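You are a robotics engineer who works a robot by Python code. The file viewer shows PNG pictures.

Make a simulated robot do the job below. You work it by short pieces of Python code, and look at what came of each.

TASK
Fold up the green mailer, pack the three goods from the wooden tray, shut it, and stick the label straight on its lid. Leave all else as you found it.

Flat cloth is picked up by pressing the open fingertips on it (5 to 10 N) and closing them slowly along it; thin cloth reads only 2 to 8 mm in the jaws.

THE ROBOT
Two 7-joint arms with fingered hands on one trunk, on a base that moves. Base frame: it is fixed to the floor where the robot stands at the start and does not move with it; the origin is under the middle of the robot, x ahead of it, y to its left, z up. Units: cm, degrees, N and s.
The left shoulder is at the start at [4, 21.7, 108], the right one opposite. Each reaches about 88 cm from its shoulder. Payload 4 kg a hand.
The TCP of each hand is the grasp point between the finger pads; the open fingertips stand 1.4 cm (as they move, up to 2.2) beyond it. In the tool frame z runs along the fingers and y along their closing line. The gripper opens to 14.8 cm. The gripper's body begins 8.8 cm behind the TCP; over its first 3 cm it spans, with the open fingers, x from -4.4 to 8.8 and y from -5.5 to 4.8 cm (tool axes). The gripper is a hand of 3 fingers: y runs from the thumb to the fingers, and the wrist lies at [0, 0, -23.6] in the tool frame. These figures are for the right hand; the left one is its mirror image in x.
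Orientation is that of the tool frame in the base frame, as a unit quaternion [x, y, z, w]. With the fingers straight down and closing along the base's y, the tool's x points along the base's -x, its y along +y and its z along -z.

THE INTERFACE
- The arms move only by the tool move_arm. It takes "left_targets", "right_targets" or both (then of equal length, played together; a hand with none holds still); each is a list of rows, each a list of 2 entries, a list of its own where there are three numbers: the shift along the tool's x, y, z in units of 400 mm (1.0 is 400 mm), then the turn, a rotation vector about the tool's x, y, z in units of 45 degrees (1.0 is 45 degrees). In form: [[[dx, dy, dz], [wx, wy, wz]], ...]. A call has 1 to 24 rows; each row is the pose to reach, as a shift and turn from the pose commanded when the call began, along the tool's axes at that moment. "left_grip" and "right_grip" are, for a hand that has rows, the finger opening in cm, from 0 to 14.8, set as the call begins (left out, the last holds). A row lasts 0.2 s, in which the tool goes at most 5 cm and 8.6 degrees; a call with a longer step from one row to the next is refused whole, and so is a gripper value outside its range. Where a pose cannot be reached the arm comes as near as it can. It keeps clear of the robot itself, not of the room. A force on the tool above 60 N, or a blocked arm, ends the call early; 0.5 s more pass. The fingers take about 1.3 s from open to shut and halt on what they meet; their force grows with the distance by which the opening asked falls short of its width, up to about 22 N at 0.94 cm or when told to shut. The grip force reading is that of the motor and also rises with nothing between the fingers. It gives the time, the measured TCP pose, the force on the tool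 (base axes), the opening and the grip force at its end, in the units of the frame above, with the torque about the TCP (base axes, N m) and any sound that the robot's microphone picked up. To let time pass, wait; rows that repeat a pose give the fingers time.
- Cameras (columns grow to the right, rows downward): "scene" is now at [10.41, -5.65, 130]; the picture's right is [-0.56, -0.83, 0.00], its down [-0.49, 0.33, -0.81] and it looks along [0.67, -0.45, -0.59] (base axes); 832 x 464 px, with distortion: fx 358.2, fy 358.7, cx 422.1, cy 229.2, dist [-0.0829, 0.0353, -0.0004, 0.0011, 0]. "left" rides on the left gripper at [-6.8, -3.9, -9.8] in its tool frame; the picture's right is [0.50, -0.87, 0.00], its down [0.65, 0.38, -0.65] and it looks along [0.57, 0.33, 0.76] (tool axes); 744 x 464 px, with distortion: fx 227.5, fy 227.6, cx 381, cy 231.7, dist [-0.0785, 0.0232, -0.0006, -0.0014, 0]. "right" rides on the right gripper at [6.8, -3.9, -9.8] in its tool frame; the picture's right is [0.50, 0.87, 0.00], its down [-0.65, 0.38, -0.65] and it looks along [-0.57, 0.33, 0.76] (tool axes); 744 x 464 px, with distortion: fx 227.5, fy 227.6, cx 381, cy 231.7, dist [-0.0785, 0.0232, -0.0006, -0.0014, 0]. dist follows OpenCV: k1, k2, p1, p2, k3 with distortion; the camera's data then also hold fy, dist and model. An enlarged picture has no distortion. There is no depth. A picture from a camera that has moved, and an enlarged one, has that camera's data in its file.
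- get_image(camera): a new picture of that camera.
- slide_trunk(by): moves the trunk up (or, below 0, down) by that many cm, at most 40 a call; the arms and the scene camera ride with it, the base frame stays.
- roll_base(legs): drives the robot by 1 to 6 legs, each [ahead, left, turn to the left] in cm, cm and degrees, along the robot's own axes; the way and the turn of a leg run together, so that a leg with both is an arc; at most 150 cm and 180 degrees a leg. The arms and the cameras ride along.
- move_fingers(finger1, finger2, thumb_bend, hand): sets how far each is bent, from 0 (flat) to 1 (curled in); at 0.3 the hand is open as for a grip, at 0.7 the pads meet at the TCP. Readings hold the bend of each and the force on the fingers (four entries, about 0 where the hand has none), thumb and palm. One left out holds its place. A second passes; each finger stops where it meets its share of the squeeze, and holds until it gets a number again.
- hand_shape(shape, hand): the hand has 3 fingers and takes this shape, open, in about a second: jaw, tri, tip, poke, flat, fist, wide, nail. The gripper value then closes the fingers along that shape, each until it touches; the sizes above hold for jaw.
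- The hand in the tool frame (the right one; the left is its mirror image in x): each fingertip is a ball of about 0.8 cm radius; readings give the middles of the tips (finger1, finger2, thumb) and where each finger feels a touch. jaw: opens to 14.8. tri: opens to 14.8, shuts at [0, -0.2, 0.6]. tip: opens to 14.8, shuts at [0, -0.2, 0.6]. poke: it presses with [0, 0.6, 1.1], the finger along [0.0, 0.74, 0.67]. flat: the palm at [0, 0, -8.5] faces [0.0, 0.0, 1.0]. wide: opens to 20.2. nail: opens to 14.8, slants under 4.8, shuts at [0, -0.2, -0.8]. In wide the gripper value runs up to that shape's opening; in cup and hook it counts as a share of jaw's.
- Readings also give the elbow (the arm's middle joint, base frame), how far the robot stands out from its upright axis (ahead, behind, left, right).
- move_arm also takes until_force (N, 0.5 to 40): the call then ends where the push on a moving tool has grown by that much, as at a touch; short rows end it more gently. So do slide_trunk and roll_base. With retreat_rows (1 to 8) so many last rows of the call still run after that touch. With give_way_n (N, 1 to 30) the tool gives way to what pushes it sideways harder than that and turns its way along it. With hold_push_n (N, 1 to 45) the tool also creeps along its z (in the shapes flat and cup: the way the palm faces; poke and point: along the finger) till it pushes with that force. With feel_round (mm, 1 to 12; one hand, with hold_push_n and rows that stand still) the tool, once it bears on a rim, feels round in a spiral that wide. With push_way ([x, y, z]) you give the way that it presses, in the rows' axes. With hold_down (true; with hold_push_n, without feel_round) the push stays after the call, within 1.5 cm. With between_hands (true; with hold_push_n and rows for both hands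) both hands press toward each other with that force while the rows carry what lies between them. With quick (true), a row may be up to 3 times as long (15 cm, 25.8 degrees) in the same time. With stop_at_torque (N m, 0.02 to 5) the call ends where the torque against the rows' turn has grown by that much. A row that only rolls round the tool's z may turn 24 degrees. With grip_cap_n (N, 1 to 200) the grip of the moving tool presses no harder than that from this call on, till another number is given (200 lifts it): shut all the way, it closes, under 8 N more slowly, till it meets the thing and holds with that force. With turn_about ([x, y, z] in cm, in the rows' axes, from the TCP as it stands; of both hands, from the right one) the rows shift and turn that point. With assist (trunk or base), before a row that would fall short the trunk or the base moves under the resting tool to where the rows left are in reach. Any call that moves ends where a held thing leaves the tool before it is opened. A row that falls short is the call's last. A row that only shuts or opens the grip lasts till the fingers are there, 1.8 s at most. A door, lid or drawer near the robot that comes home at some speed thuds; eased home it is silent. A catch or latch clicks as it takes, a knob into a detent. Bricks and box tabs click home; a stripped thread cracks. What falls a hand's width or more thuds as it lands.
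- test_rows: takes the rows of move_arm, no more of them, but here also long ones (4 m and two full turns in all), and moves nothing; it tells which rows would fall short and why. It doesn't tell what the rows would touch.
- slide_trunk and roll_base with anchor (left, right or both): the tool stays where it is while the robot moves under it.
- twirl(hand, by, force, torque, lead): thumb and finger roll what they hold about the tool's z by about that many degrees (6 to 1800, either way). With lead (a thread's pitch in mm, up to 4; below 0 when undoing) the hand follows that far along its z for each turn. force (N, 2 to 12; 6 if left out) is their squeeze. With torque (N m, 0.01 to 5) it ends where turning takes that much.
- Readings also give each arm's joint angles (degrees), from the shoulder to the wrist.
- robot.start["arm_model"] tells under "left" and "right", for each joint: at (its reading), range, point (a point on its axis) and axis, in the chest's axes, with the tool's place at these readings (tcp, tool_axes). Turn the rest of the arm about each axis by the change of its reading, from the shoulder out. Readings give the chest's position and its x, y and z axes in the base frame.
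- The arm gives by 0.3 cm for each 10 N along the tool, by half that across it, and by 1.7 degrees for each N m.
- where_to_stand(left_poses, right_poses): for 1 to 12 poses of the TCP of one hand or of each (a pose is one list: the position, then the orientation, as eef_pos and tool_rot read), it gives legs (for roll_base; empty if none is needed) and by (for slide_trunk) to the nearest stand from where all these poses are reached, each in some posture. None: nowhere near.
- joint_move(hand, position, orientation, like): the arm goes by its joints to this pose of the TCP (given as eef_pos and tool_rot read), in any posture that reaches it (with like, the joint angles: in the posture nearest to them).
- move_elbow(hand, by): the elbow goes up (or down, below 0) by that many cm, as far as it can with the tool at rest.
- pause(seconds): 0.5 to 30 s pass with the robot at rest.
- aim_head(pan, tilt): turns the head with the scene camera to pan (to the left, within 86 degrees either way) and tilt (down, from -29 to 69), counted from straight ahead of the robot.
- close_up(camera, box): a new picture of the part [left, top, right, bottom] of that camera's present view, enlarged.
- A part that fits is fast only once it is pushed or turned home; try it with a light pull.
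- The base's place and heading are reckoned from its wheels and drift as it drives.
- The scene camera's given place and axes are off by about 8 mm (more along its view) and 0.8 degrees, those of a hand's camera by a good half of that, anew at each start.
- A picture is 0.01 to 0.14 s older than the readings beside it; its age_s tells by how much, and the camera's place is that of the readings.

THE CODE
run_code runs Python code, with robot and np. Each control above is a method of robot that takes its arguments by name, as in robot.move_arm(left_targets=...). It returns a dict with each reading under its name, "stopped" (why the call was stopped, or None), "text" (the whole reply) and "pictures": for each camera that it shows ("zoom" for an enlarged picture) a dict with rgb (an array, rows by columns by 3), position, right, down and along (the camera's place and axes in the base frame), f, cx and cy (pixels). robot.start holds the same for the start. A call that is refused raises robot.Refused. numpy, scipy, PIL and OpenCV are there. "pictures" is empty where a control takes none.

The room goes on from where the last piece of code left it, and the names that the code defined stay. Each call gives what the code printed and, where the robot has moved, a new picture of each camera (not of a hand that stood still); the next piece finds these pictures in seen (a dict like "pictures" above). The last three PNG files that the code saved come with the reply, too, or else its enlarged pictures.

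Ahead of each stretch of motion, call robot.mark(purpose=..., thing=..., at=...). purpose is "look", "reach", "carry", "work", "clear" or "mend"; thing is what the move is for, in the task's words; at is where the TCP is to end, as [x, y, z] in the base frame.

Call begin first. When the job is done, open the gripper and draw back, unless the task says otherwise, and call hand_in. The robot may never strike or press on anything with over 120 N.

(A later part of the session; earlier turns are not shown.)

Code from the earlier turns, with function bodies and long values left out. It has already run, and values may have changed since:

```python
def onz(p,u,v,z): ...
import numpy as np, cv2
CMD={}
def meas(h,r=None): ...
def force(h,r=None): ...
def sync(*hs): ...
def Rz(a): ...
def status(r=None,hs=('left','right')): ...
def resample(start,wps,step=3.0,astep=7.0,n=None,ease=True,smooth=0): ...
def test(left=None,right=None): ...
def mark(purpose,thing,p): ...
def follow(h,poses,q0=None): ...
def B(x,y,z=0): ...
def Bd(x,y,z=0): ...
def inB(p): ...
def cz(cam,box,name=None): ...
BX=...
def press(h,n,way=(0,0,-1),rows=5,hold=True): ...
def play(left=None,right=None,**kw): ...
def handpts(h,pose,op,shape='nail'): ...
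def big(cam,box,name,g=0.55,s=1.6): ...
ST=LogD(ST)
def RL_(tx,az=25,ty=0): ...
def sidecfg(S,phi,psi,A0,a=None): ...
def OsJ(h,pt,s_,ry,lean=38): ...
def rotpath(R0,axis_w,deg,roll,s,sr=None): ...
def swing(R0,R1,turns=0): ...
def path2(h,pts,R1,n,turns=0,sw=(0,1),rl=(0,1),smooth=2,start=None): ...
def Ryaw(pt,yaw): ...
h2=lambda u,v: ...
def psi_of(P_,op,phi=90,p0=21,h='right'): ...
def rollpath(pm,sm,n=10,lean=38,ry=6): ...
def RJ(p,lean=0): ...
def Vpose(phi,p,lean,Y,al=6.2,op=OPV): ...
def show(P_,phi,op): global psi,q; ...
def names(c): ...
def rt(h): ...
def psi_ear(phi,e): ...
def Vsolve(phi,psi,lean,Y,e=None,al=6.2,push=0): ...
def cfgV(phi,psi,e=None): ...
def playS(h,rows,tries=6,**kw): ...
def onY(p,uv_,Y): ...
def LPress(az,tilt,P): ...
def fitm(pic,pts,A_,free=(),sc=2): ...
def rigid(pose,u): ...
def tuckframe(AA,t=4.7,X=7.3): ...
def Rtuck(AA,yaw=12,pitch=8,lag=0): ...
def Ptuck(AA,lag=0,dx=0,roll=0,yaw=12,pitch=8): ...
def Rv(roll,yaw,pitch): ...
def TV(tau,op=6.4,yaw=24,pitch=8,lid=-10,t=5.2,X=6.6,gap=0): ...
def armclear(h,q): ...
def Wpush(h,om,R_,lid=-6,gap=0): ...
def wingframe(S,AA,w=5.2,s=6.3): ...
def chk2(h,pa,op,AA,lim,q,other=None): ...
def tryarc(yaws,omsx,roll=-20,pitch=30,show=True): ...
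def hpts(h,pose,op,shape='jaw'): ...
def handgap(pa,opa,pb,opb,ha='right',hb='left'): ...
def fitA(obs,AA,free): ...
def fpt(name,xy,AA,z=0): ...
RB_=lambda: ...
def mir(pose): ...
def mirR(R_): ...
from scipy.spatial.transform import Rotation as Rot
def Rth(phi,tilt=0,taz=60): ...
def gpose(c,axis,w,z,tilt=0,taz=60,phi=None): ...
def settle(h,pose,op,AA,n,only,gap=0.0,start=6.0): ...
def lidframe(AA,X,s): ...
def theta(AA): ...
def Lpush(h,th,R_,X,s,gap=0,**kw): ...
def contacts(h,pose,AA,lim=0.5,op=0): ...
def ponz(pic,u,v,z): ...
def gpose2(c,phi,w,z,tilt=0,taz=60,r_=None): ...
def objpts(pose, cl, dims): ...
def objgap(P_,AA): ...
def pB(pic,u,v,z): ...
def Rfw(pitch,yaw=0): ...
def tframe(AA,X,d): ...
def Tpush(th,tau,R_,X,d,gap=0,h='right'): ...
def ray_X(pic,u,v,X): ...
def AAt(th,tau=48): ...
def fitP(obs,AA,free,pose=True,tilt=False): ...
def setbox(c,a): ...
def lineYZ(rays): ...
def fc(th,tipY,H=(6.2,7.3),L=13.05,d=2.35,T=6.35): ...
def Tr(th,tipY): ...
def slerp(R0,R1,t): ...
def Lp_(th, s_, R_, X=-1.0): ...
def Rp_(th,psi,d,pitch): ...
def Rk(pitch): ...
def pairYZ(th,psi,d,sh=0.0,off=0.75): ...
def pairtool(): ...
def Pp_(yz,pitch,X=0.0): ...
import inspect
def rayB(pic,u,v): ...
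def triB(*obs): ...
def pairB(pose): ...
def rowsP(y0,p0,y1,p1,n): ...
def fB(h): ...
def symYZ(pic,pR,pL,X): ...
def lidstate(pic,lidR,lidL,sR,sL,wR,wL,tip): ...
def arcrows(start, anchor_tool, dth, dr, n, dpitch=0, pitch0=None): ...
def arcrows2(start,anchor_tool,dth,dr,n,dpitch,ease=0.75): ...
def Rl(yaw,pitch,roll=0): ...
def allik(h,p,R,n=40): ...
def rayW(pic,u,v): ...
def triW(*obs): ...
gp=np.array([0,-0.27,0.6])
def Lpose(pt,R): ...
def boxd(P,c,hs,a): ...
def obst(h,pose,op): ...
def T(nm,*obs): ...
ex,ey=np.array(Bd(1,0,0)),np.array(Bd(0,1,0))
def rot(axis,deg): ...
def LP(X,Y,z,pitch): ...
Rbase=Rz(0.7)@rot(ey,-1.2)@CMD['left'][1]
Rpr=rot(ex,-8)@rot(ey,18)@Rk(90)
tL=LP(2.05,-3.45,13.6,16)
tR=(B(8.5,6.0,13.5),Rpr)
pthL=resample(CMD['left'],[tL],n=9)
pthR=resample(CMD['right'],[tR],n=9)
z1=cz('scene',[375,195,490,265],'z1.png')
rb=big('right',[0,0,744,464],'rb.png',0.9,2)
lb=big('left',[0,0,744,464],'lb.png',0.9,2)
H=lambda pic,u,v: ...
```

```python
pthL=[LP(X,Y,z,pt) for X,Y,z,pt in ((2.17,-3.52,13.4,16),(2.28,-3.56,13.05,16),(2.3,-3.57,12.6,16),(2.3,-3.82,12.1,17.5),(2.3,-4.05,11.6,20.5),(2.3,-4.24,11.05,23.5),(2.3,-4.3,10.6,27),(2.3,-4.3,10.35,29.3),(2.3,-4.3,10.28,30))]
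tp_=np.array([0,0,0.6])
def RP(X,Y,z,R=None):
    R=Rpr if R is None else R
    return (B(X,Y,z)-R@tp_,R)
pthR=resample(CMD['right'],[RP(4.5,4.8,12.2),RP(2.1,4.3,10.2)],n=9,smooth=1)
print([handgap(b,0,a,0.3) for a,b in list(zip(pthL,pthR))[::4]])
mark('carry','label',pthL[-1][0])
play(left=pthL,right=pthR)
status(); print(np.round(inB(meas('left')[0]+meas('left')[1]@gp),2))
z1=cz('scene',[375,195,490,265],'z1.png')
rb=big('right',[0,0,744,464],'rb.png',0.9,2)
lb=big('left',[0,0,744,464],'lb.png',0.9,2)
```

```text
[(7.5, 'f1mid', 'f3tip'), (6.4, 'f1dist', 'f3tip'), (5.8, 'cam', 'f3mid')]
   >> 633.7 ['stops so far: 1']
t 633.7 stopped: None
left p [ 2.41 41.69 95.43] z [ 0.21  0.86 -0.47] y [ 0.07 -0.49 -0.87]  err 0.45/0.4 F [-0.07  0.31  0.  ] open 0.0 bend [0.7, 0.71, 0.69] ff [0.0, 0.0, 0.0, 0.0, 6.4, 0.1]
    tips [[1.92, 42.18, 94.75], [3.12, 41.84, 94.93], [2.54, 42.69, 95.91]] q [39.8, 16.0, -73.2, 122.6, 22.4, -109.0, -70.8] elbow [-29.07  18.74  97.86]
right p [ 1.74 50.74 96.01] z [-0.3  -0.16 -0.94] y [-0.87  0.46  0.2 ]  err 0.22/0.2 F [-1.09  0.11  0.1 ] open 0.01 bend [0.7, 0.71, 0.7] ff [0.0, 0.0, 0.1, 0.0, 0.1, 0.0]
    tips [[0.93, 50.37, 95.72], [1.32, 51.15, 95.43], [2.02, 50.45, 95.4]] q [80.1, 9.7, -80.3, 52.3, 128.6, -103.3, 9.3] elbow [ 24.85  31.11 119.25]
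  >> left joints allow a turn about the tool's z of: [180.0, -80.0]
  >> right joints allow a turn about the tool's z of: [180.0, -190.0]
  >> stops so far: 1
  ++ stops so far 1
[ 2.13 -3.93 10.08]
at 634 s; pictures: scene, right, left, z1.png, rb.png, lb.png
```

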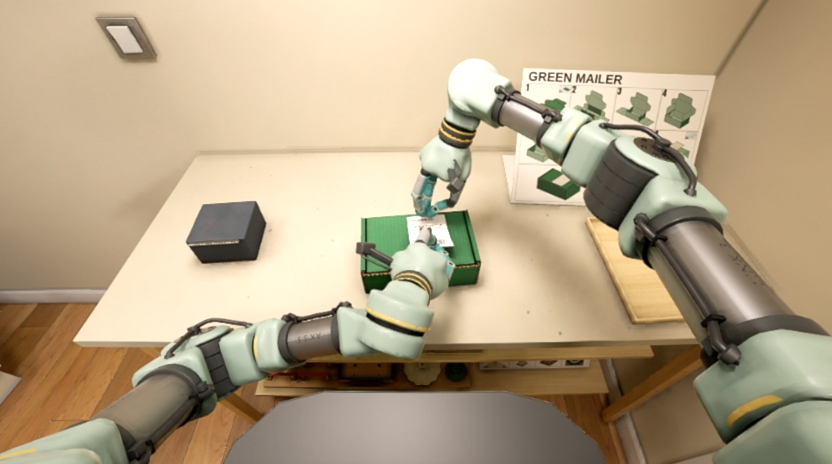

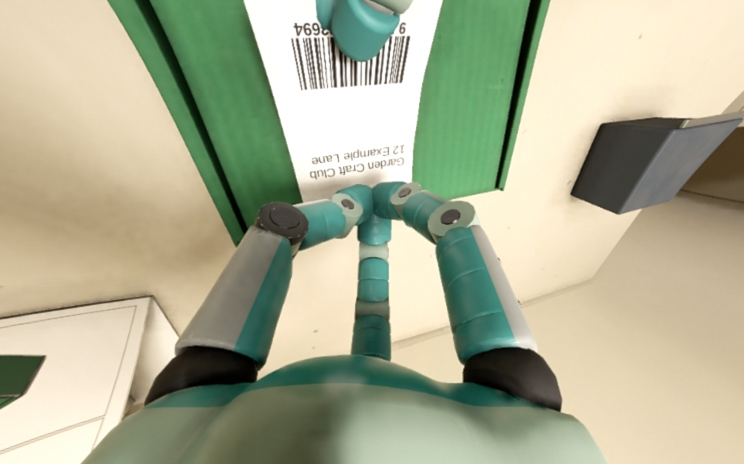

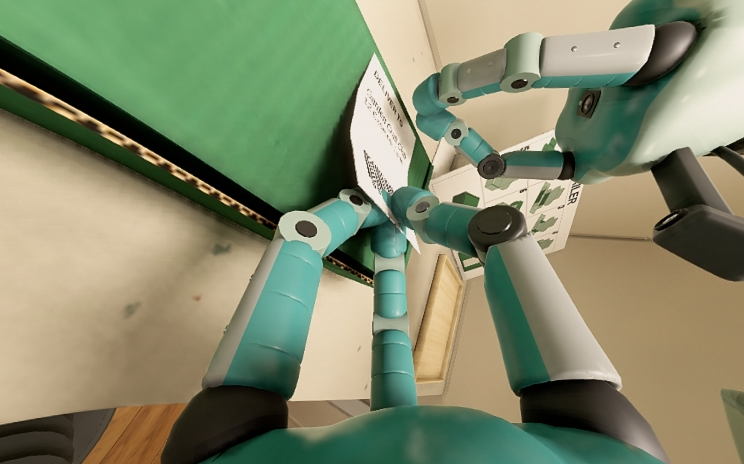

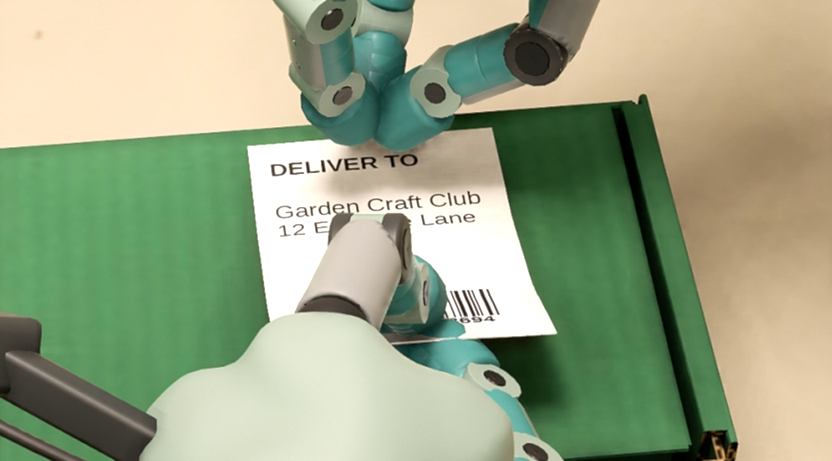

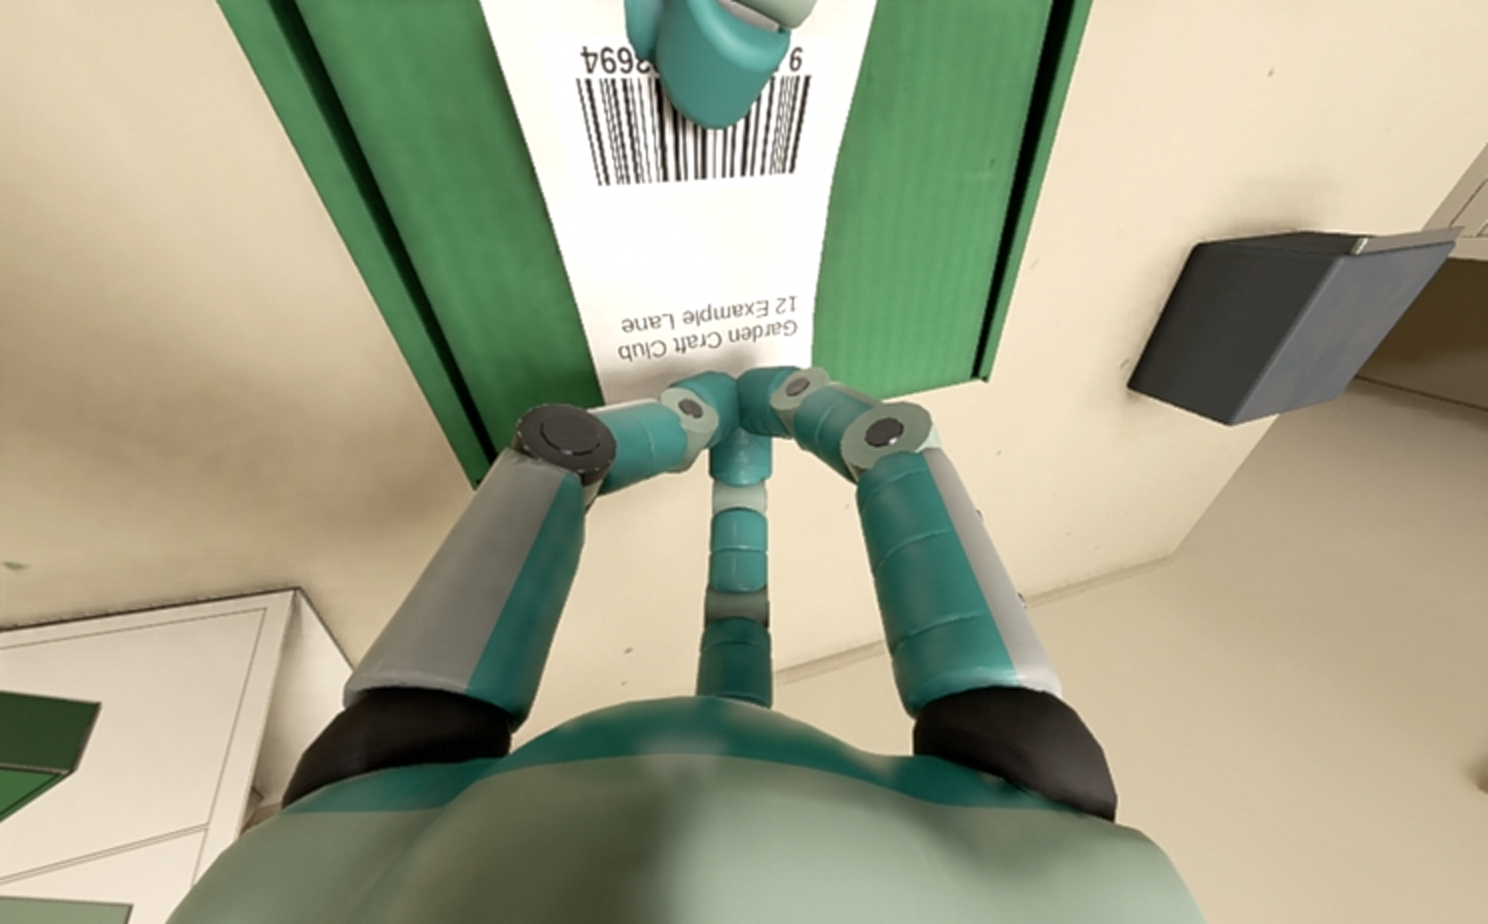

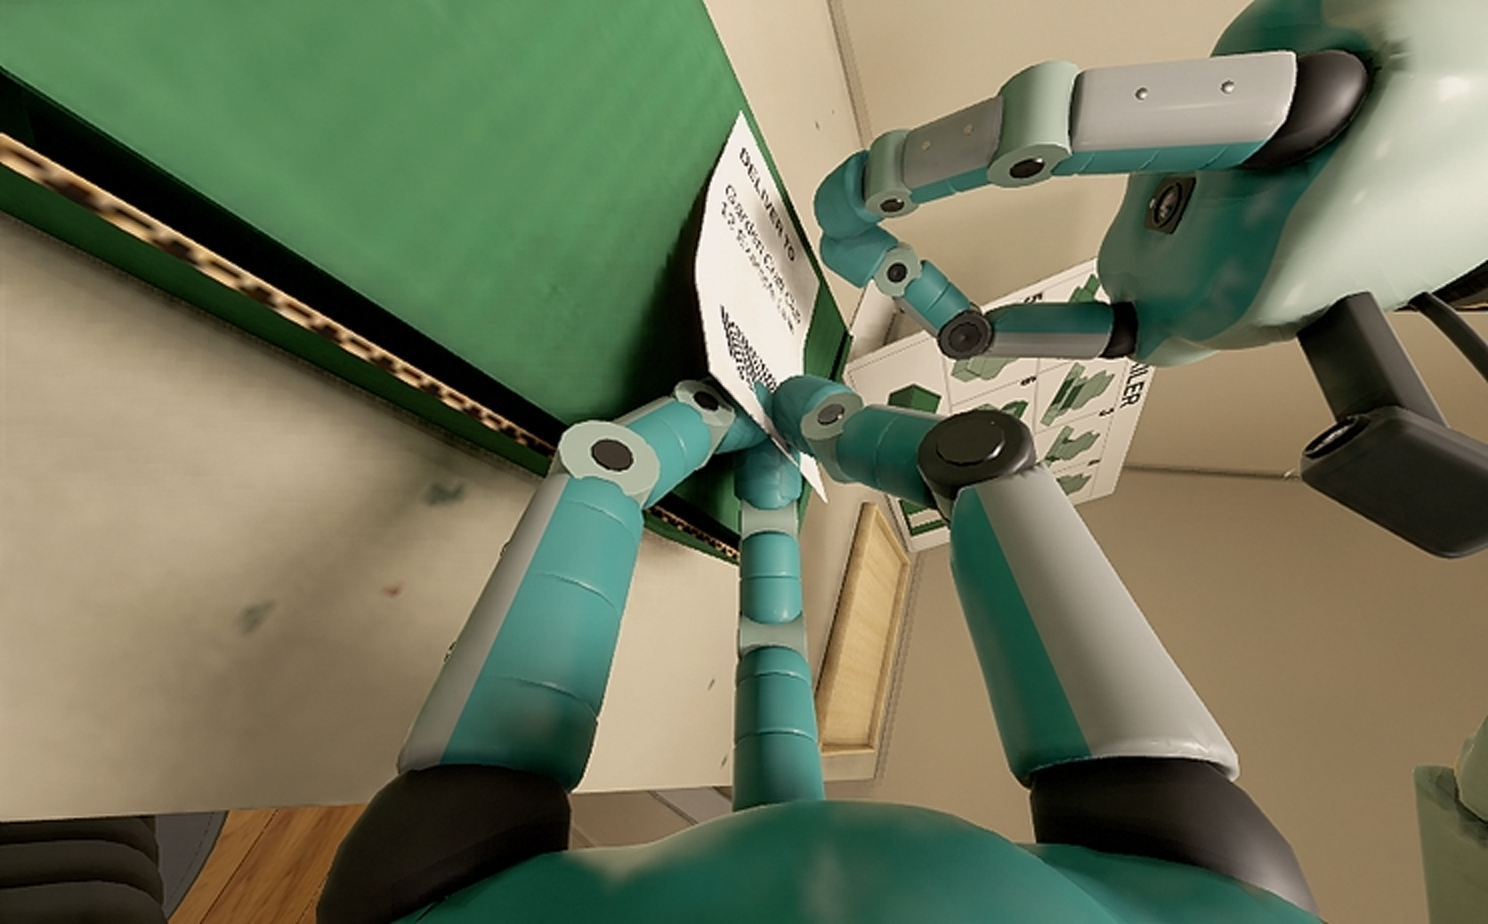

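```python
print('far edge',[np.round(inB(onz(z1,*p,85.3+7.5)),2).tolist() for p in ((247,146),(492,127))],'lid back',[np.round(inB(onz(z1,*p,85.3+7.5)),2).tolist() for p in ((0,148),(245,130),(490,112),(623,102))])
T('lab BL',(z1,247,146),H(lb,741,111))
T('lab FR',(z1,557,334),H(lb,828,502))
T('bend R',(z1,526,268),H(rb,548,207))
T('bend L',(z1,260,287),H(lb,696,262))
```

```text
far edge [[-1.82, 5.87, 7.5], [5.82, 5.97, 7.5]] lid back [[-9.42, 6.49, 7.5], [-1.84, 6.56, 7.5], [5.84, 6.62, 7.5], [10.06, 6.67, 7.5]]
lab BL [-1.81  6.12  7.23] [0.01, 0.01]
lab FR [ 6.02 -4.81 10.52] [0.01, 0.01]
bend R [ 5.94 -1.26  9.17] [0.18, 0.18]
bend L [-1.79 -1.18  8.74] [0.22, 0.22]
at 634 s; pictures: none, as the robot has not moved
```

```python
rows=[RP(2.2,4.2,z) for z in (9.8,9.3,8.9,8.6,8.35,8.15,7.95,7.8)]
mark('work','label',rows[-3][0])
playS('right',rows,until_force=2.5)
print(ST['r']['stopped'],rt('right'),force('right'),ST['r']['right_finger forces'])
press('right',4,rows=4,hold=False)
sync('right')
print(ST['r']['stopped'],rt('right'),force('right'),ST['r']['right_finger forces'],force('left'))
print([l for l in ST['r']['text'].split('\n') if not l.startswith(('left_','right_','chest','robot x','trunk','stands','head','t:'))])
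z1=cz('scene',[375,195,490,265],'z1.png')
lb=big('left',[0,0,744,464],'lb.png',0.9,2)
```

```text
>> 635.8 ['stops so far: 1']
!! ["stopped in row 8 (right hand): the force on the tool changed by as much as was asked; the commanded pose now lies on the row's line, as far along as the tool got"]
stopped in row 8 (right hand): the force on the tool changed by as much as was asked; the commanded pose now lies on the row's line, as far along as the tool got [[1.35, 4.19, 8.71], [1.81, 4.93, 8.42], [2.44, 4.17, 8.39]] [0.35 0.47 0.  ] [0.0, 0.0, 0.0, 0.1, 0.0, 0.0]
   >> 636.9 ['stops so far: 1']
None [[1.42, 4.11, 8.68], [1.85, 4.93, 8.43], [2.51, 4.09, 8.36]] [0.48 0.75 2.7 ] [0.1, 0.0, 0.0, 0.0, 0.1, 0.0] [ 0.14 -0.62  0.  ]
["right joints allow a turn about the tool's z of: [180.0, -190.0]", 'stops so far: 1']
at 637 s; pictures: scene, right, z1.png, lb.png
```

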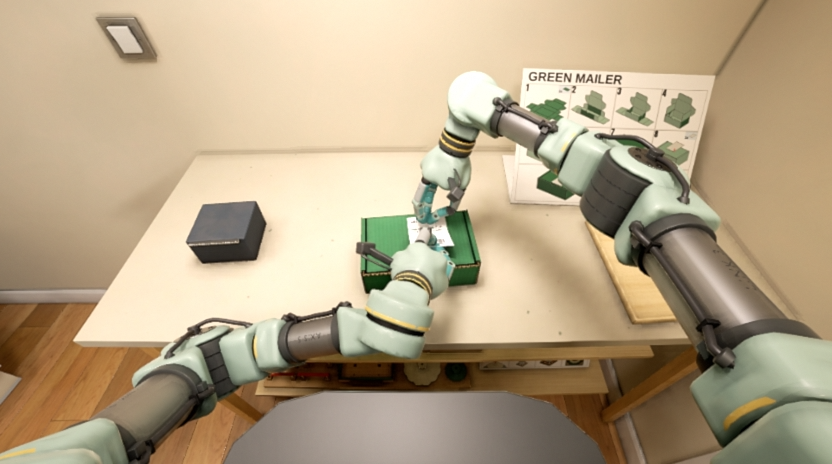

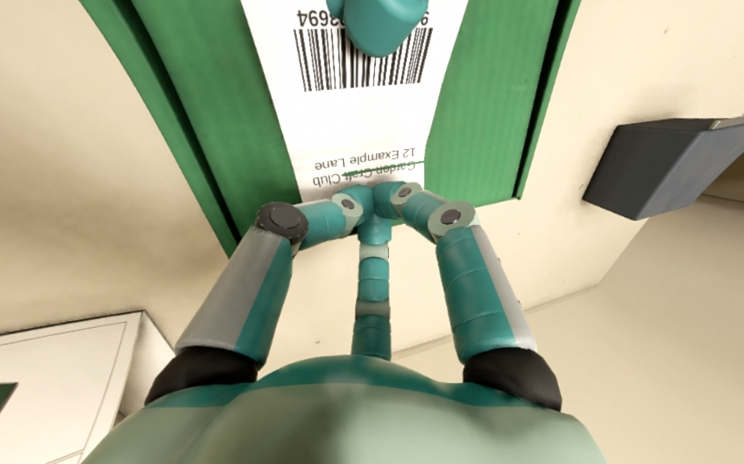

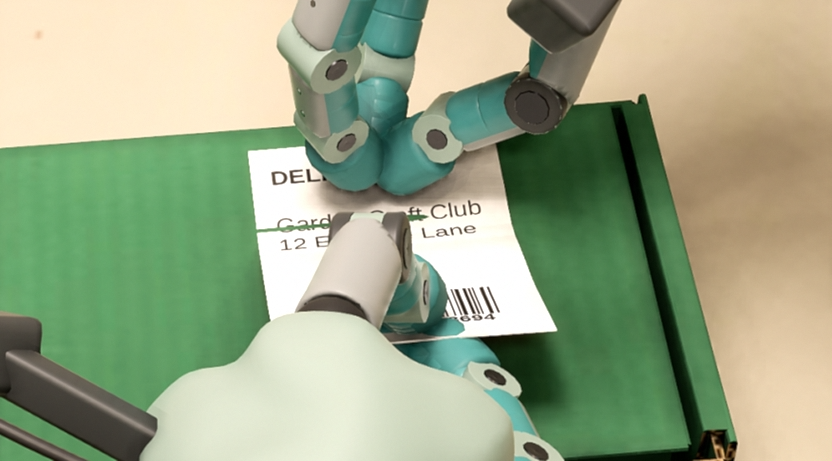

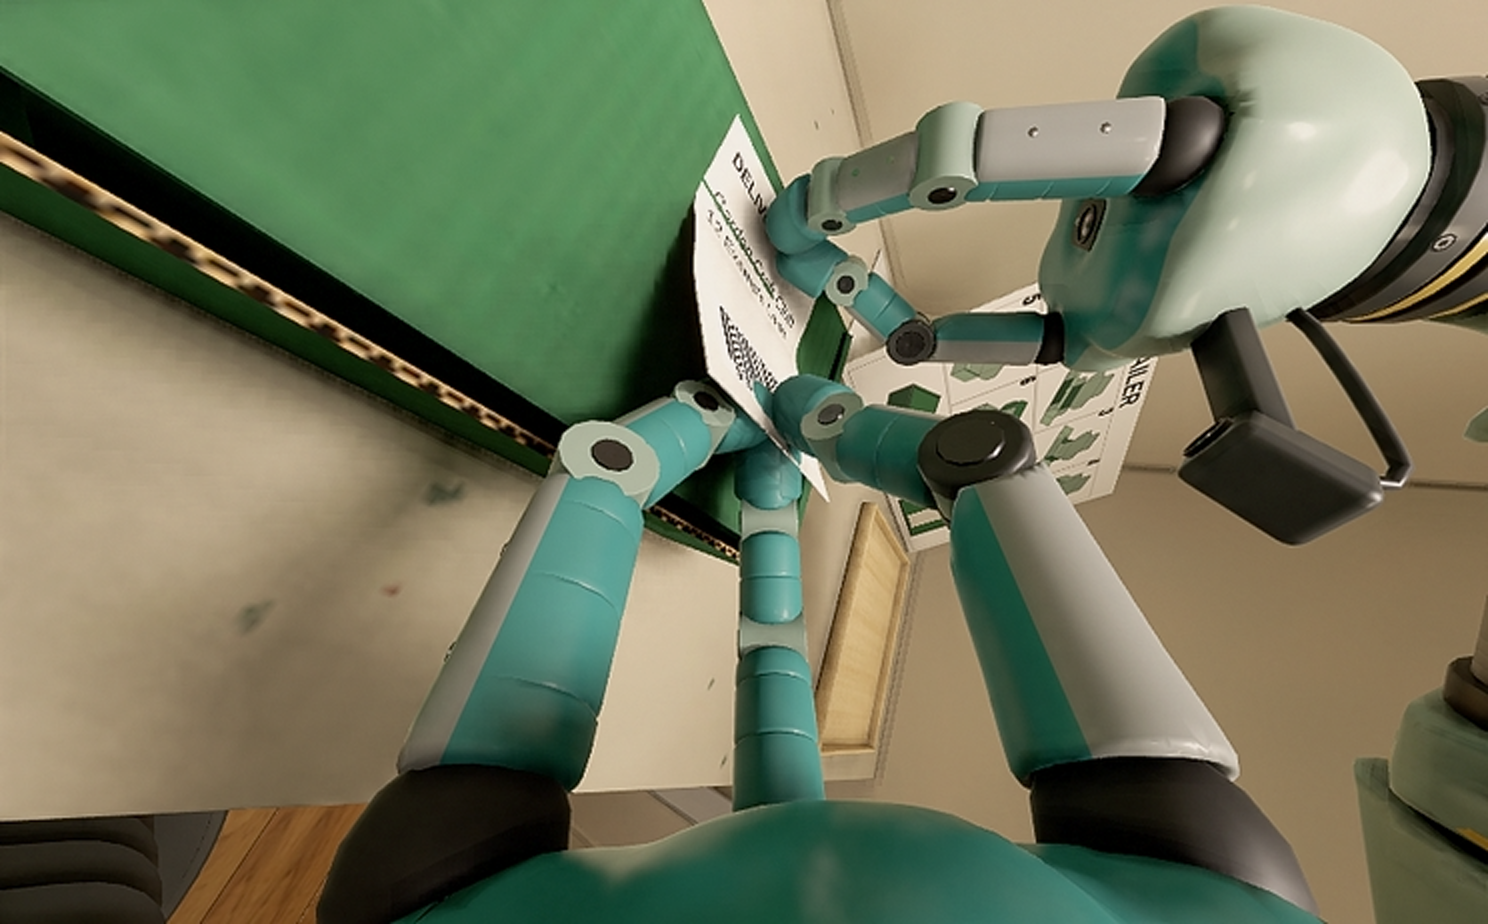

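```python
p,R=CMD['left']
rows=[(p+np.array(Bd(0,dy,dz)),R) for dy,dz in ((0,0.05),(-0.15,0.15),(-0.6,0.25),(-1.3,0.3),(-2.2,0.35),(-3.2,0.5),(-4.3,0.8),(-5.3,1.2),(-6.0,1.6))]
mark('clear','label',rows[-1][0])
play(left=rows,lg=1.6)
status(hs=('left',)); print(force('right'))
z1=cz('scene',[350,195,495,290],'z1.png')
rb=big('right',[0,0,744,464],'rb.png',0.9,2)
lb=big('left',[0,0,744,464],'lb.png',0.9,2)
```

```text
>> 640.1 ['stops so far: 1']
t 640.1 stopped: None
left p [ 2.99 35.69 96.98] z [ 0.21  0.86 -0.47] y [ 0.07 -0.49 -0.87]  err 0.45/0.4 F [-0.17  0.32 -0.1 ] open 1.58 bend [0.65, 0.66, 0.66] ff [0.1, 0.1, 0.0, 0.0, 0.0, 0.0]
    tips [[1.73, 36.02, 95.8], [4.57, 35.63, 96.18], [2.99, 36.97, 98.03]] q [32.5, 12.1, -72.3, 132.1, 22.5, -123.0, -70.2] elbow [-26.32  15.58  94.88]
  >> left joints allow a turn about the tool's z of: [200.0, -60.0]
  >> stops so far: 1
  ++ stops so far 1
[-0.07 -0.7   2.8 ]
at 640 s; pictures: scene, left, z1.png, rb.png, lb.png
```

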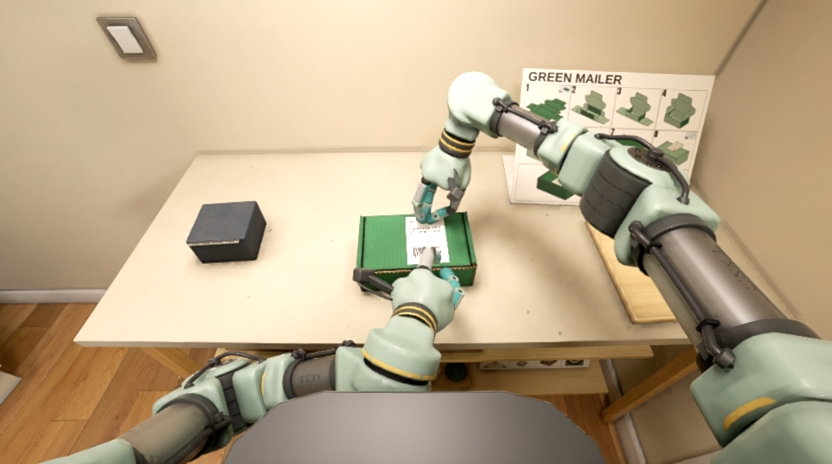

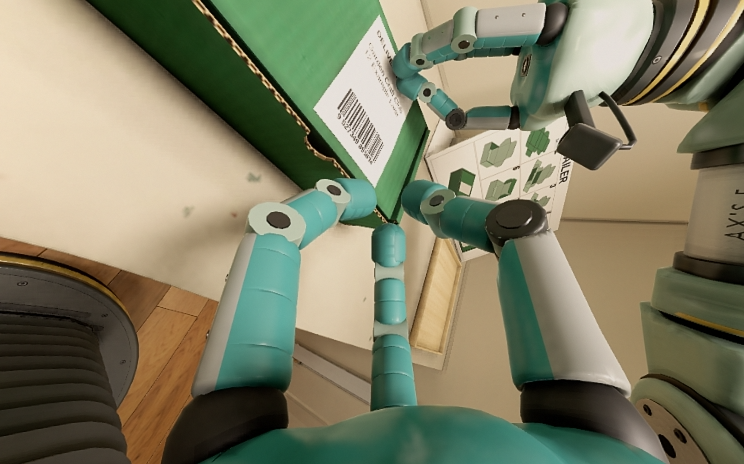

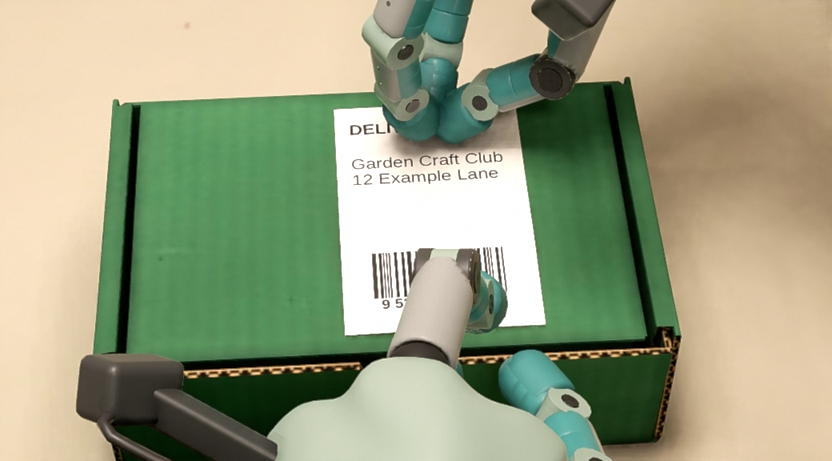

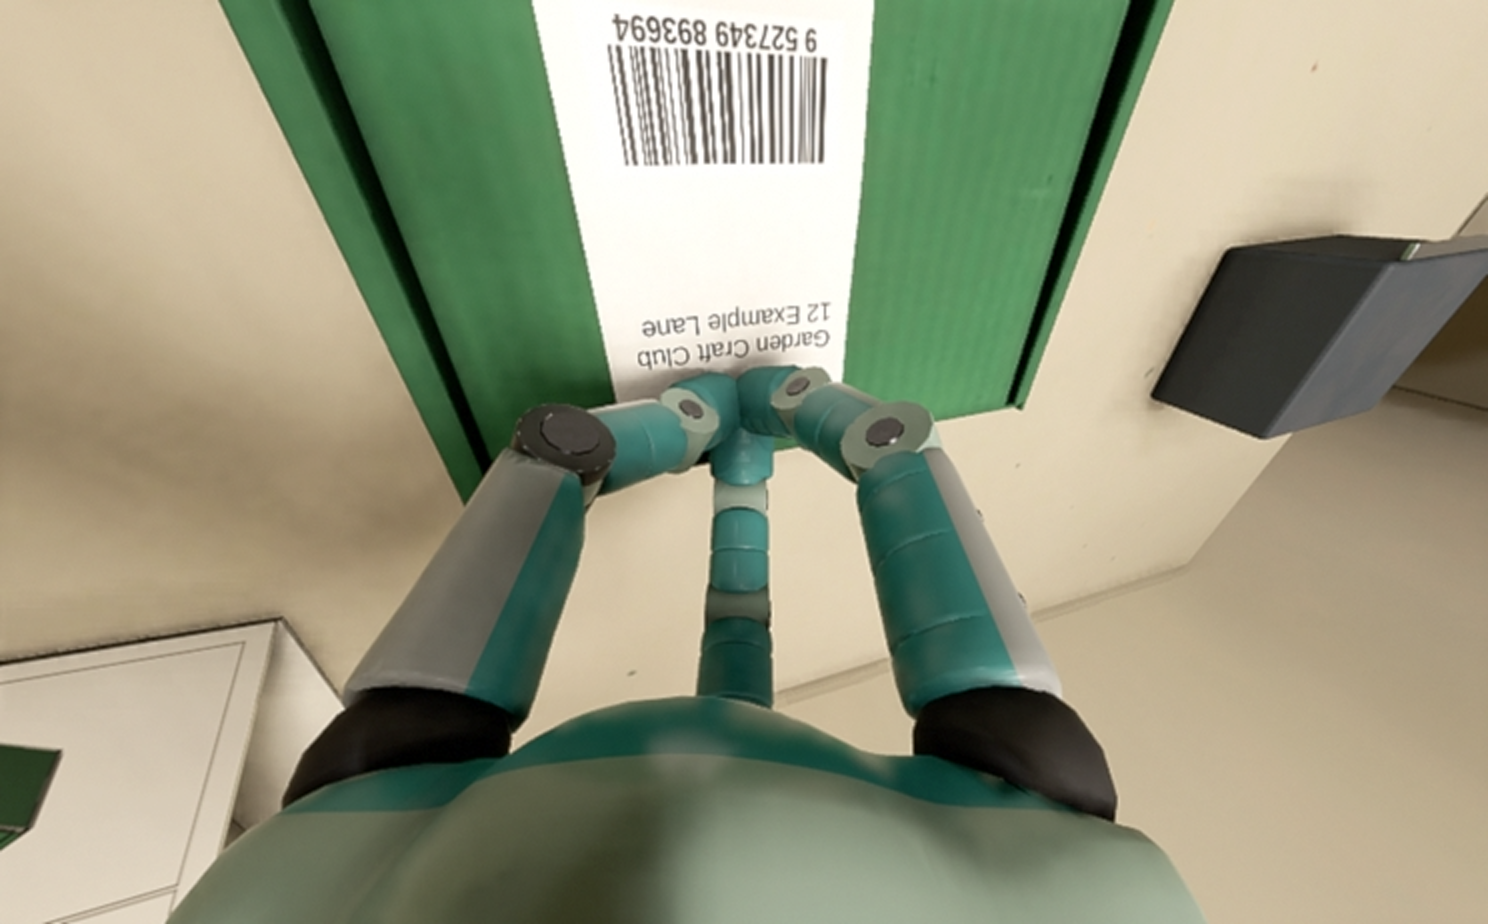

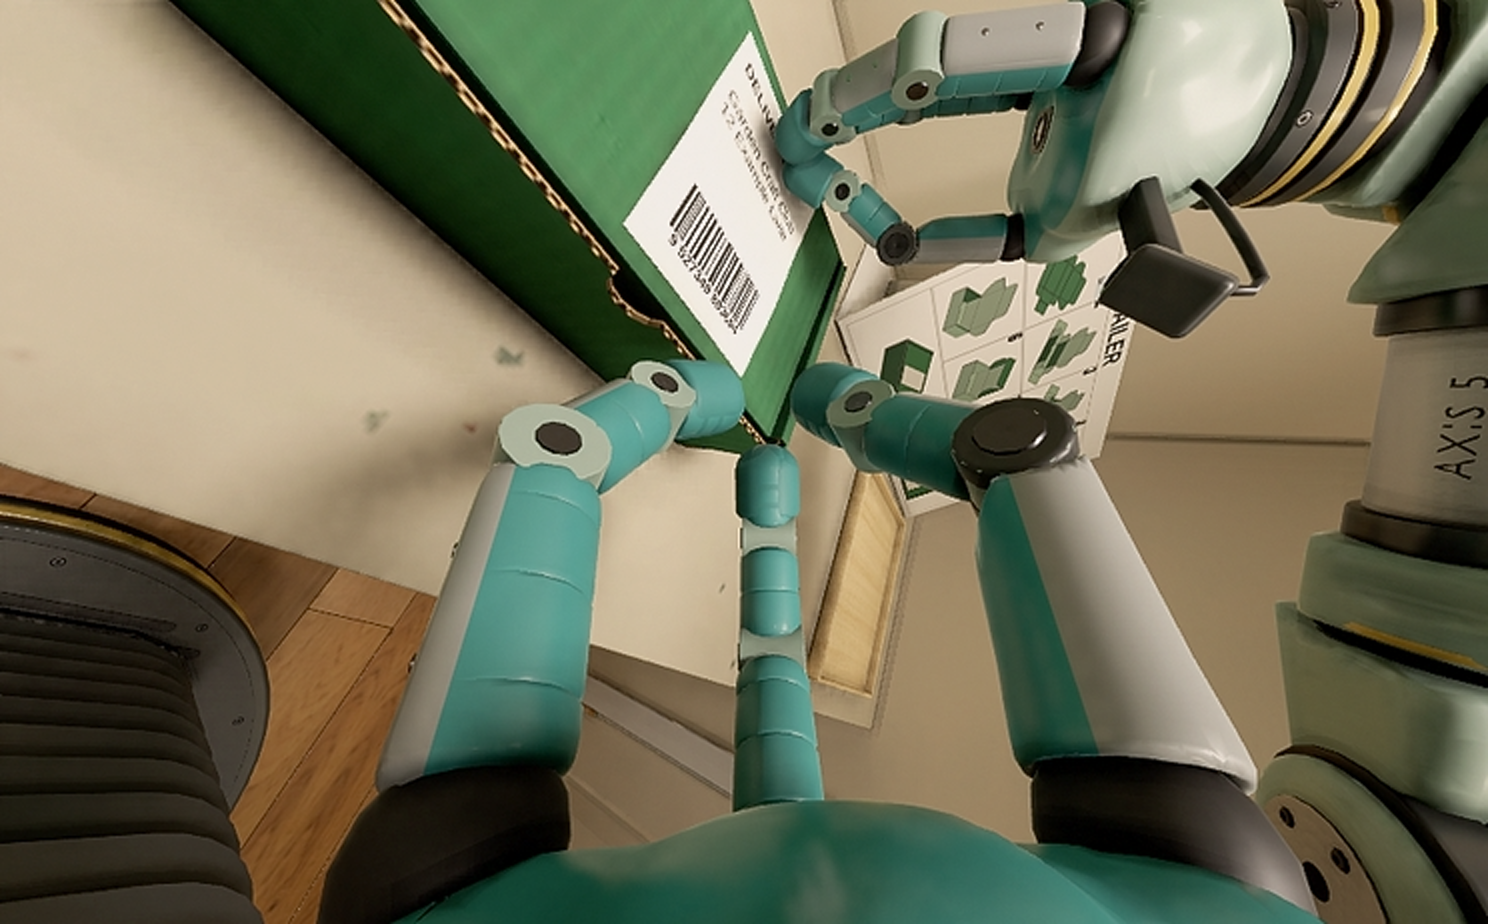

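```python
cs=[onz(z1,u,v,85.3+z) for u,v,z in ((140,104,7.45),(604,84,7.45),(646,340,7.0),(128,354,7.0))]
ls=[onz(z1,u,v,85.3+z) for u,v,z in ((334,109,7.45),(545,325,7.08),(344,335,7.08))]
print(np.round(cs,2),np.round(ls,2))
an=lambda a,b: np.degrees(np.arctan2(b[1]-a[1],b[0]-a[0]))
print('lid',an(cs[0],cs[1]),an(cs[3],cs[2]),an(cs[3],cs[0])-90,an(cs[2],cs[1])-90,'label',an(ls[2],ls[1]),an(ls[2],ls[0])-90)
restL=(np.array([-22,35,104.]),Rl(-15,22))
pthL=resample(CMD['left'],[(CMD['left'][0]+np.array([-5,-0.5,2.5]),CMD['left'][1]),restL],step=3.2,smooth=2)
q=np.array(ST['r']['left_joint angles'])
for P in pthL[::2]+[pthL[-1]]:
    q,e=follow('left',[P],q); print(np.round(P[0],1),np.round(q),round(e,2),armclear('left',q),obst('left',P,5)['box'],handgap(CMD['right'],0,P,5))
print(test(left=pthL))
```

```text
[[-10.75  52.    92.75]
 [  8.88  53.09  92.75]
 [  9.52  40.05  92.3 ]
 [ -9.97  39.48  92.3 ]] [[-2.57 51.68 92.75]
 [ 5.73 40.7  92.38]
 [-1.88 40.27 92.38]]
lid 3.178944910051309 1.6696046388785144 3.5572202233397547 2.792934084752517 label 3.282614266819088 3.4322408626165952
[ 1.3 35.2 98.1] [  32.   14.  -70.  136.   26. -125.  -71.] 0.0 16.2 (3.8, 'f1tip') (6.5, 'cam', 'f3dist')
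[ -3.7  34.9 100. ] [  32.   21.  -66.  143.   30. -126.  -72.] 0.16 17.0 (5.1, 'f1tip') (9.4, 'cam', 'f3tip')
[ -9.5  34.9 101.3] [  34.   33.  -67.  143.   22. -110.  -77.] 3.05 19.6 (6.5, 'f1tip') (14.1, 'cam', 'f3tip')
[-15.3  35.  102.6] [ 23.  49. -53. 143.  14. -77. -94.] 4.38 25.6 (8.5, 'f2tip') (17.6, 'f1mid', 'f2tip')
[-20.3  35.  103.6] [  10.   59.  -33.  143.   18.  -59. -107.] 4.0 27.1 (11.3, 'f2tip') (21.2, 'f1mid', 'f2tip')
[-22.  35. 104.] [   1.   57.  -20.  143.   26.  -56. -117.] 3.67 27.8 (12.7, 'f2dist') (22.6, 'f1mid', 'f2tip')
left hand would fall short: row 4, 5, 6, 7, 8, 9, 10 (row 4: joint 4 at its end (1 is at the shoulder); short by 2.0 cm and 1.0 degrees; the last pose is in reach with the trunk moved by -35.0 cm; with assist the robot looks for a place from which the rows are in reach)
left fingertips at the last pose, as now bent (base frame): [[55.8, -32.3, 102.9], [55.3, -35.1, 102.8], [56.4, -33.9, 105.1]]
at 640 s; pictures: scene
```

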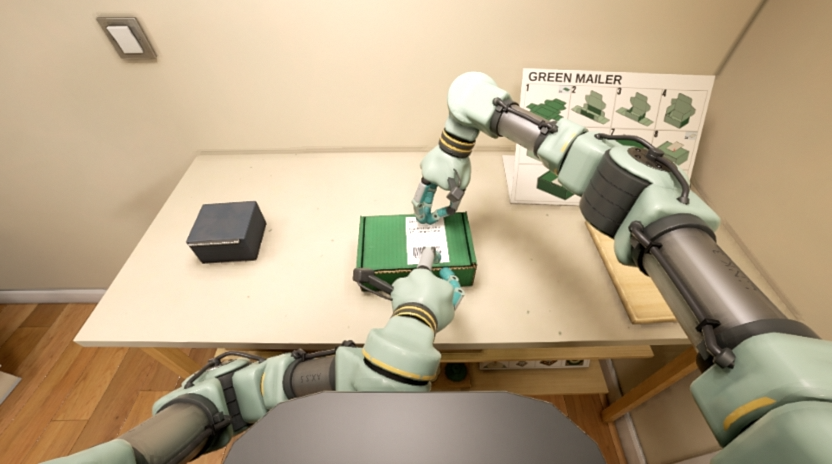

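```python
restL=(np.array([-23,38.5,102.]),Rl(-25,6))
pthL=resample(CMD['left'],[(CMD['left'][0]+np.array([-5,0.3,2.0]),slerp(CMD['left'][1],restL[1],0.45)),restL],step=3.2,smooth=2)
q=np.array(ST['r']['left_joint angles'])
for P in pthL[::2]+[pthL[-1]]:
    q,e=follow('left',[P],q); o=obst('left',P,5); print(np.round(P[0],1),np.round(q),round(e,2),armclear('left',q),o['box'],o['disp'],handgap(CMD['right'],0,P,5))
tx=test(left=pthL); print(tx)
if tx.startswith('every row'):
    mark('clear','label',restL[0])
    play(left=pthL,lg=5)
    status(); 
    z1=cz('scene',[345,195,495,300],'z1.png')
```

```text
[ 1.3 35.5 97.9] [  34.   17.  -74.  135.   20. -119.  -71.] 0.0 16.2 (3.4, 'f1tip') (31.1, 'cam') (6.4, 'cam', 'f3dist')
[-3.8 36.  99.4] [  39.   32.  -82.  140.    7. -103.  -72.] 0.0 19.0 (3.9, 'f1dist') (27.0, 'f1mid') (9.2, 'cam', 'f3tip')
[ -9.9  36.7 100.3] [ 42.  46. -85. 142.  -3. -87. -72.] 0.0 24.3 (5.1, 'f1tip') (21.4, 'f1mid') (13.1, 'f1mid', 'f2tip')
[-16.   37.6 101.1] [ 44.  60. -86. 140. -16. -69. -69.] 0.0 23.5 (6.5, 'f2dist') (16.1, 'f1mid') (16.2, 'f1mid', 'f2tip')
[-21.2  38.3 101.8] [ 43.  70. -86. 135. -32. -54. -61.] 0.0 22.6 (9.6, 'f2dist') (12.5, 'f1mid') (19.9, 'f1mid', 'f2tip')
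[-23.   38.5 102. ] [ 43.  73. -85. 133. -37. -50. -56.] 0.0 22.4 (11.1, 'f2dist') (11.5, 'f1mid') (21.3, 'f1mid', 'f2tip')
every row is in reach
left fingertips at the last pose, as now bent (base frame): [[59.7, -31.1, 101.0], [58.7, -33.8, 101.0], [59.4, -32.6, 103.4]]
   >> 643.5 ['stops so far: 1']
t 643.5 stopped: None
left p [-23.02  38.49 101.92] z [ 0.42  0.9  -0.1 ] y [-0.05 -0.09 -0.99]  err 0.08/0.6 F [ 0.4   0.96 -0.1 ] open 4.93 bend [0.56, 0.56, 0.57] ff [0.0, 0.0, 0.1, 0.0, 0.0, 0.0]
    tips [[-25.43, 40.11, 100.16], [-20.25, 37.66, 100.06], [-22.6, 39.31, 105.18]] q [45.4, 72.8, -88.3, 133.7, -38.0, -51.0, -55.4] elbow [-55.94   5.06 115.1 ]
right p [ 1.92 50.61 94.34] z [-0.3  -0.15 -0.94] y [-0.87  0.46  0.2 ]  err 0.08/0.2 F [ 0.7  -0.98  3.6 ] open 0.01 bend [0.7, 0.71, 0.7] ff [0.0, 0.1, 0.0, 0.1, 0.0, 0.0]
    tips [[1.11, 50.24, 94.05], [1.47, 51.09, 93.8], [2.02, 50.3, 93.72]] q [78.2, 9.5, -80.0, 51.2, 126.5, -101.9, 7.4] elbow [ 25.33  30.78 117.88]
  >> left joints allow a turn about the tool's z of: [140.0, -360.0]
  >> stops so far: 1
  ++ stops so far 1
at 643 s; pictures: scene, left, z1.png
```

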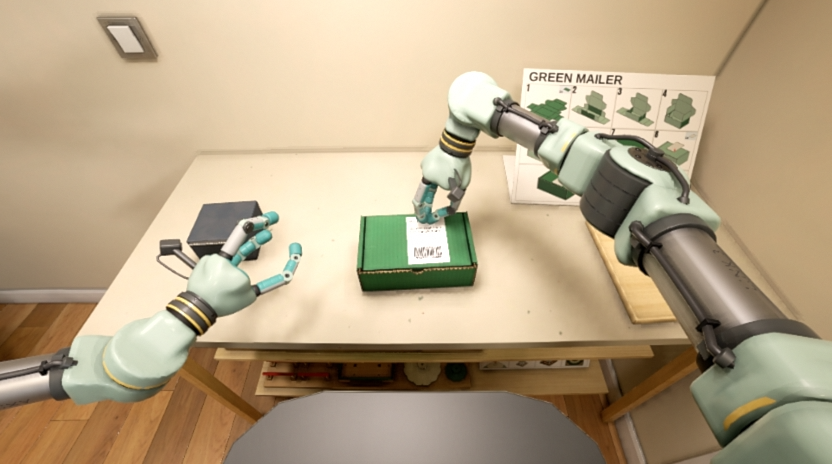

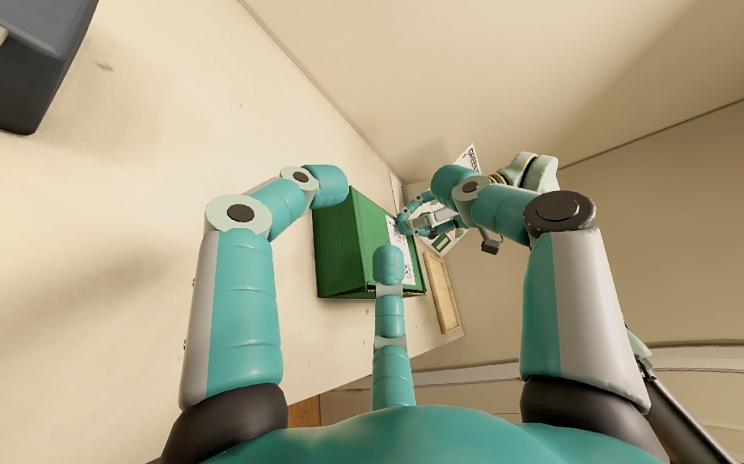

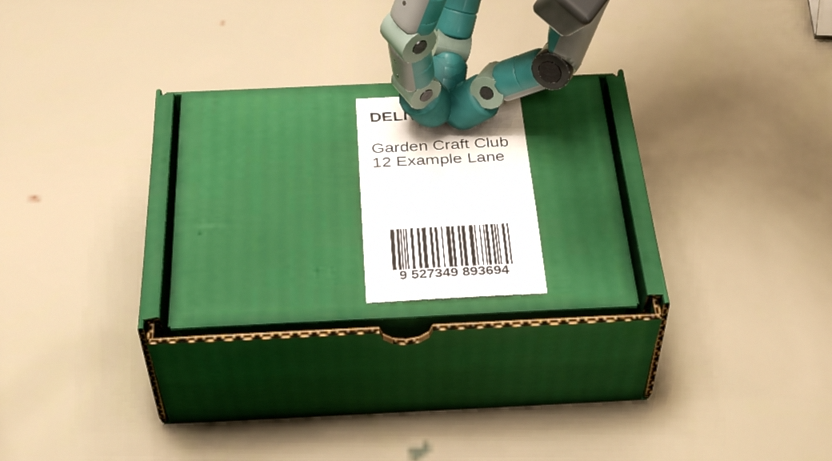

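```python
def measure_lid(z1,lid,lab):
    cs=[onz(z1,u,v,85.3+z) for (u,v),z in zip(lid,(7.45,7.45,7.0,7.0))]
    a=np.mean([an(cs[0],cs[1]),an(cs[3],cs[2]),an(cs[3],cs[0])-90,an(cs[2],cs[1])-90]); c=np.mean(cs,0)
    print('lid c',np.round(c,2),'yaw',round(a,2),np.round([an(cs[0],cs[1]),an(cs[3],cs[2]),an(cs[3],cs[0])-90,an(cs[2],cs[1])-90],1))
    loc=lambda p:np.round((Rz(a).T@(p-c))[:2],2).tolist()
    print('lid',[loc(p) for p in cs]); print('label',[loc(onz(z1,*p,85.3+z)) for p,z in zip(lab,(7.45,7.45,7.08,7.08)) if p])
    return c,a
c,a=measure_lid(z1,((180,94),(602,75),(638,305),(170,327)),((356,98),None,(547,293),(366,303)))
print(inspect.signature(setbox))
BX['c']=np.array([c[0],c[1],85.3]); BX['a']=a; a_=a
print(np.round(B(0,0,0),2), rt('right'))
```

```text
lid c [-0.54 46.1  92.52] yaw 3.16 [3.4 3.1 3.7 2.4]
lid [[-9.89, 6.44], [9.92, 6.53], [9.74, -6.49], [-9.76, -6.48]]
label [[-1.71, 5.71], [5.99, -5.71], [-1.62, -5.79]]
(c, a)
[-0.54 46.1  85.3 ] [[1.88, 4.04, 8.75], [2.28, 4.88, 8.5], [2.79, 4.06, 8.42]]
at 643 s; pictures: none, as the robot has not moved
```

```python
def wipe(pts,n_push=4,step=0.6):
    sync('right'); p,R=CMD['right']
    t0=np.array(rt('right')[2]); cur=t0[:2]; rows=[]
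    P=[cur]+[np.array(x,float) for x in pts]
    for a,b in zip(P[:-1],P[1:]):
        m=max(1,int(np.ceil(np.linalg.norm(b-a)/step)))
        for k in range(1,m+1):
            x=a+(b-a)*k/m; d=x-cur
            rows.append((p+np.array(Bd(d[0],d[1],0.035*d[1])),R))
    mark('work','label',rows[-1][0])
    way=[float(v) for v in R.T@np.array([0,0,-1.])]
    play(right=rows,hold_push_n=n_push,push_way=way)
    print(len(rows),ST['r']['stopped'],rt('right'),force('right'))
    print([l for l in ST['r']['text'].split('\n') if not l.startswith(('left_','right_','chest','robot x','trunk','stands','head','t:'))])
wipe([(2.3,0),(2.2,-4.3)])
z1=cz('scene',[345,195,495,300],'z1.png')
```

```text
>> 646.9 ['stops so far: 1']
15 None [[1.15, -4.29, 8.28], [1.56, -3.45, 8.03], [2.07, -4.27, 7.95]] [0.01 1.   3.3 ]
["right joints allow a turn about the tool's z of: [190.0, -220.0]", 'stops so far: 1']
at 647 s; pictures: scene, right, z1.png
```

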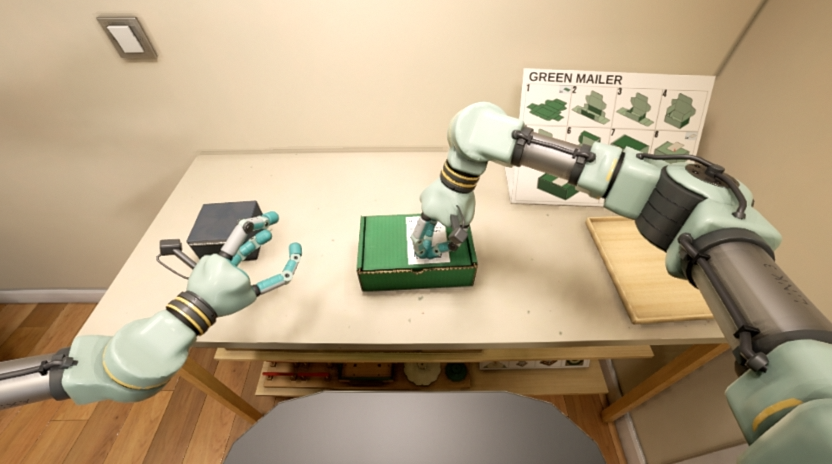

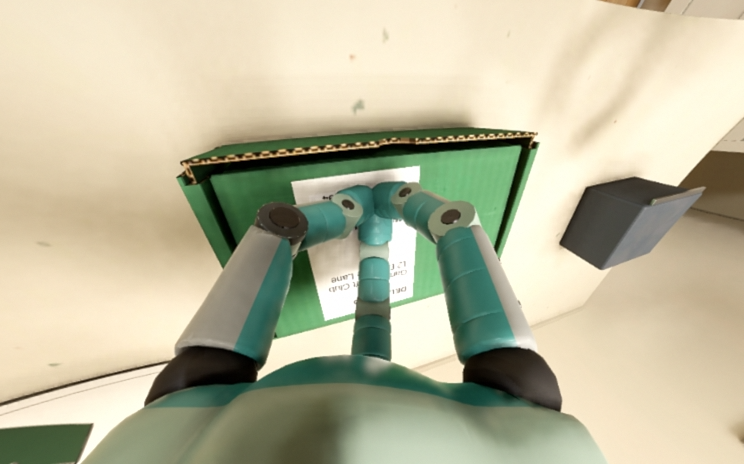

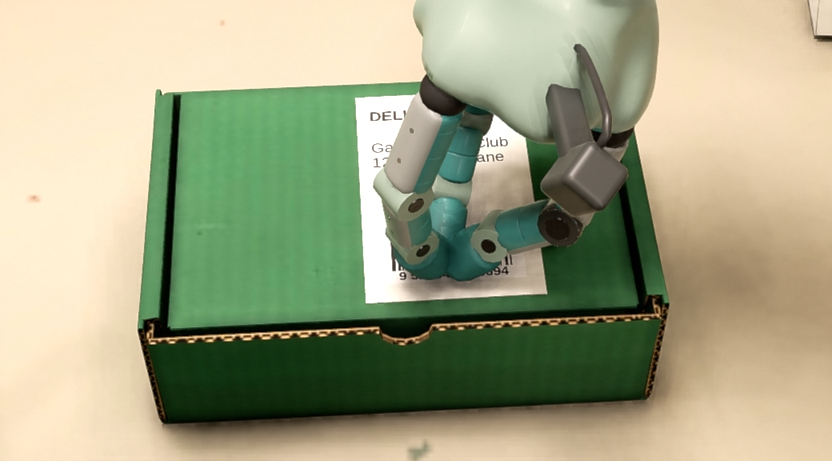

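```python
wipe([(4.9,-4.6),(5.0,4.5),(-0.4,4.6),(-0.4,-4.6),(1.0,-4.7)],n_push=5,step=0.9)
z1=cz('scene',[345,195,495,300],'z1.png')
```

```text
>> 651.0 ['stops so far: 1']
   >> 654.9 ['stops so far: 1']
35 None [[-0.21, -4.66, 8.34], [0.19, -3.82, 8.09], [0.82, -4.66, 8.11]] [-1.14 -0.28  4.9 ]
["right joints allow a turn about the tool's z of: [190.0, -230.0]", 'stops so far: 1']
at 655 s; pictures: scene, right, z1.png
```

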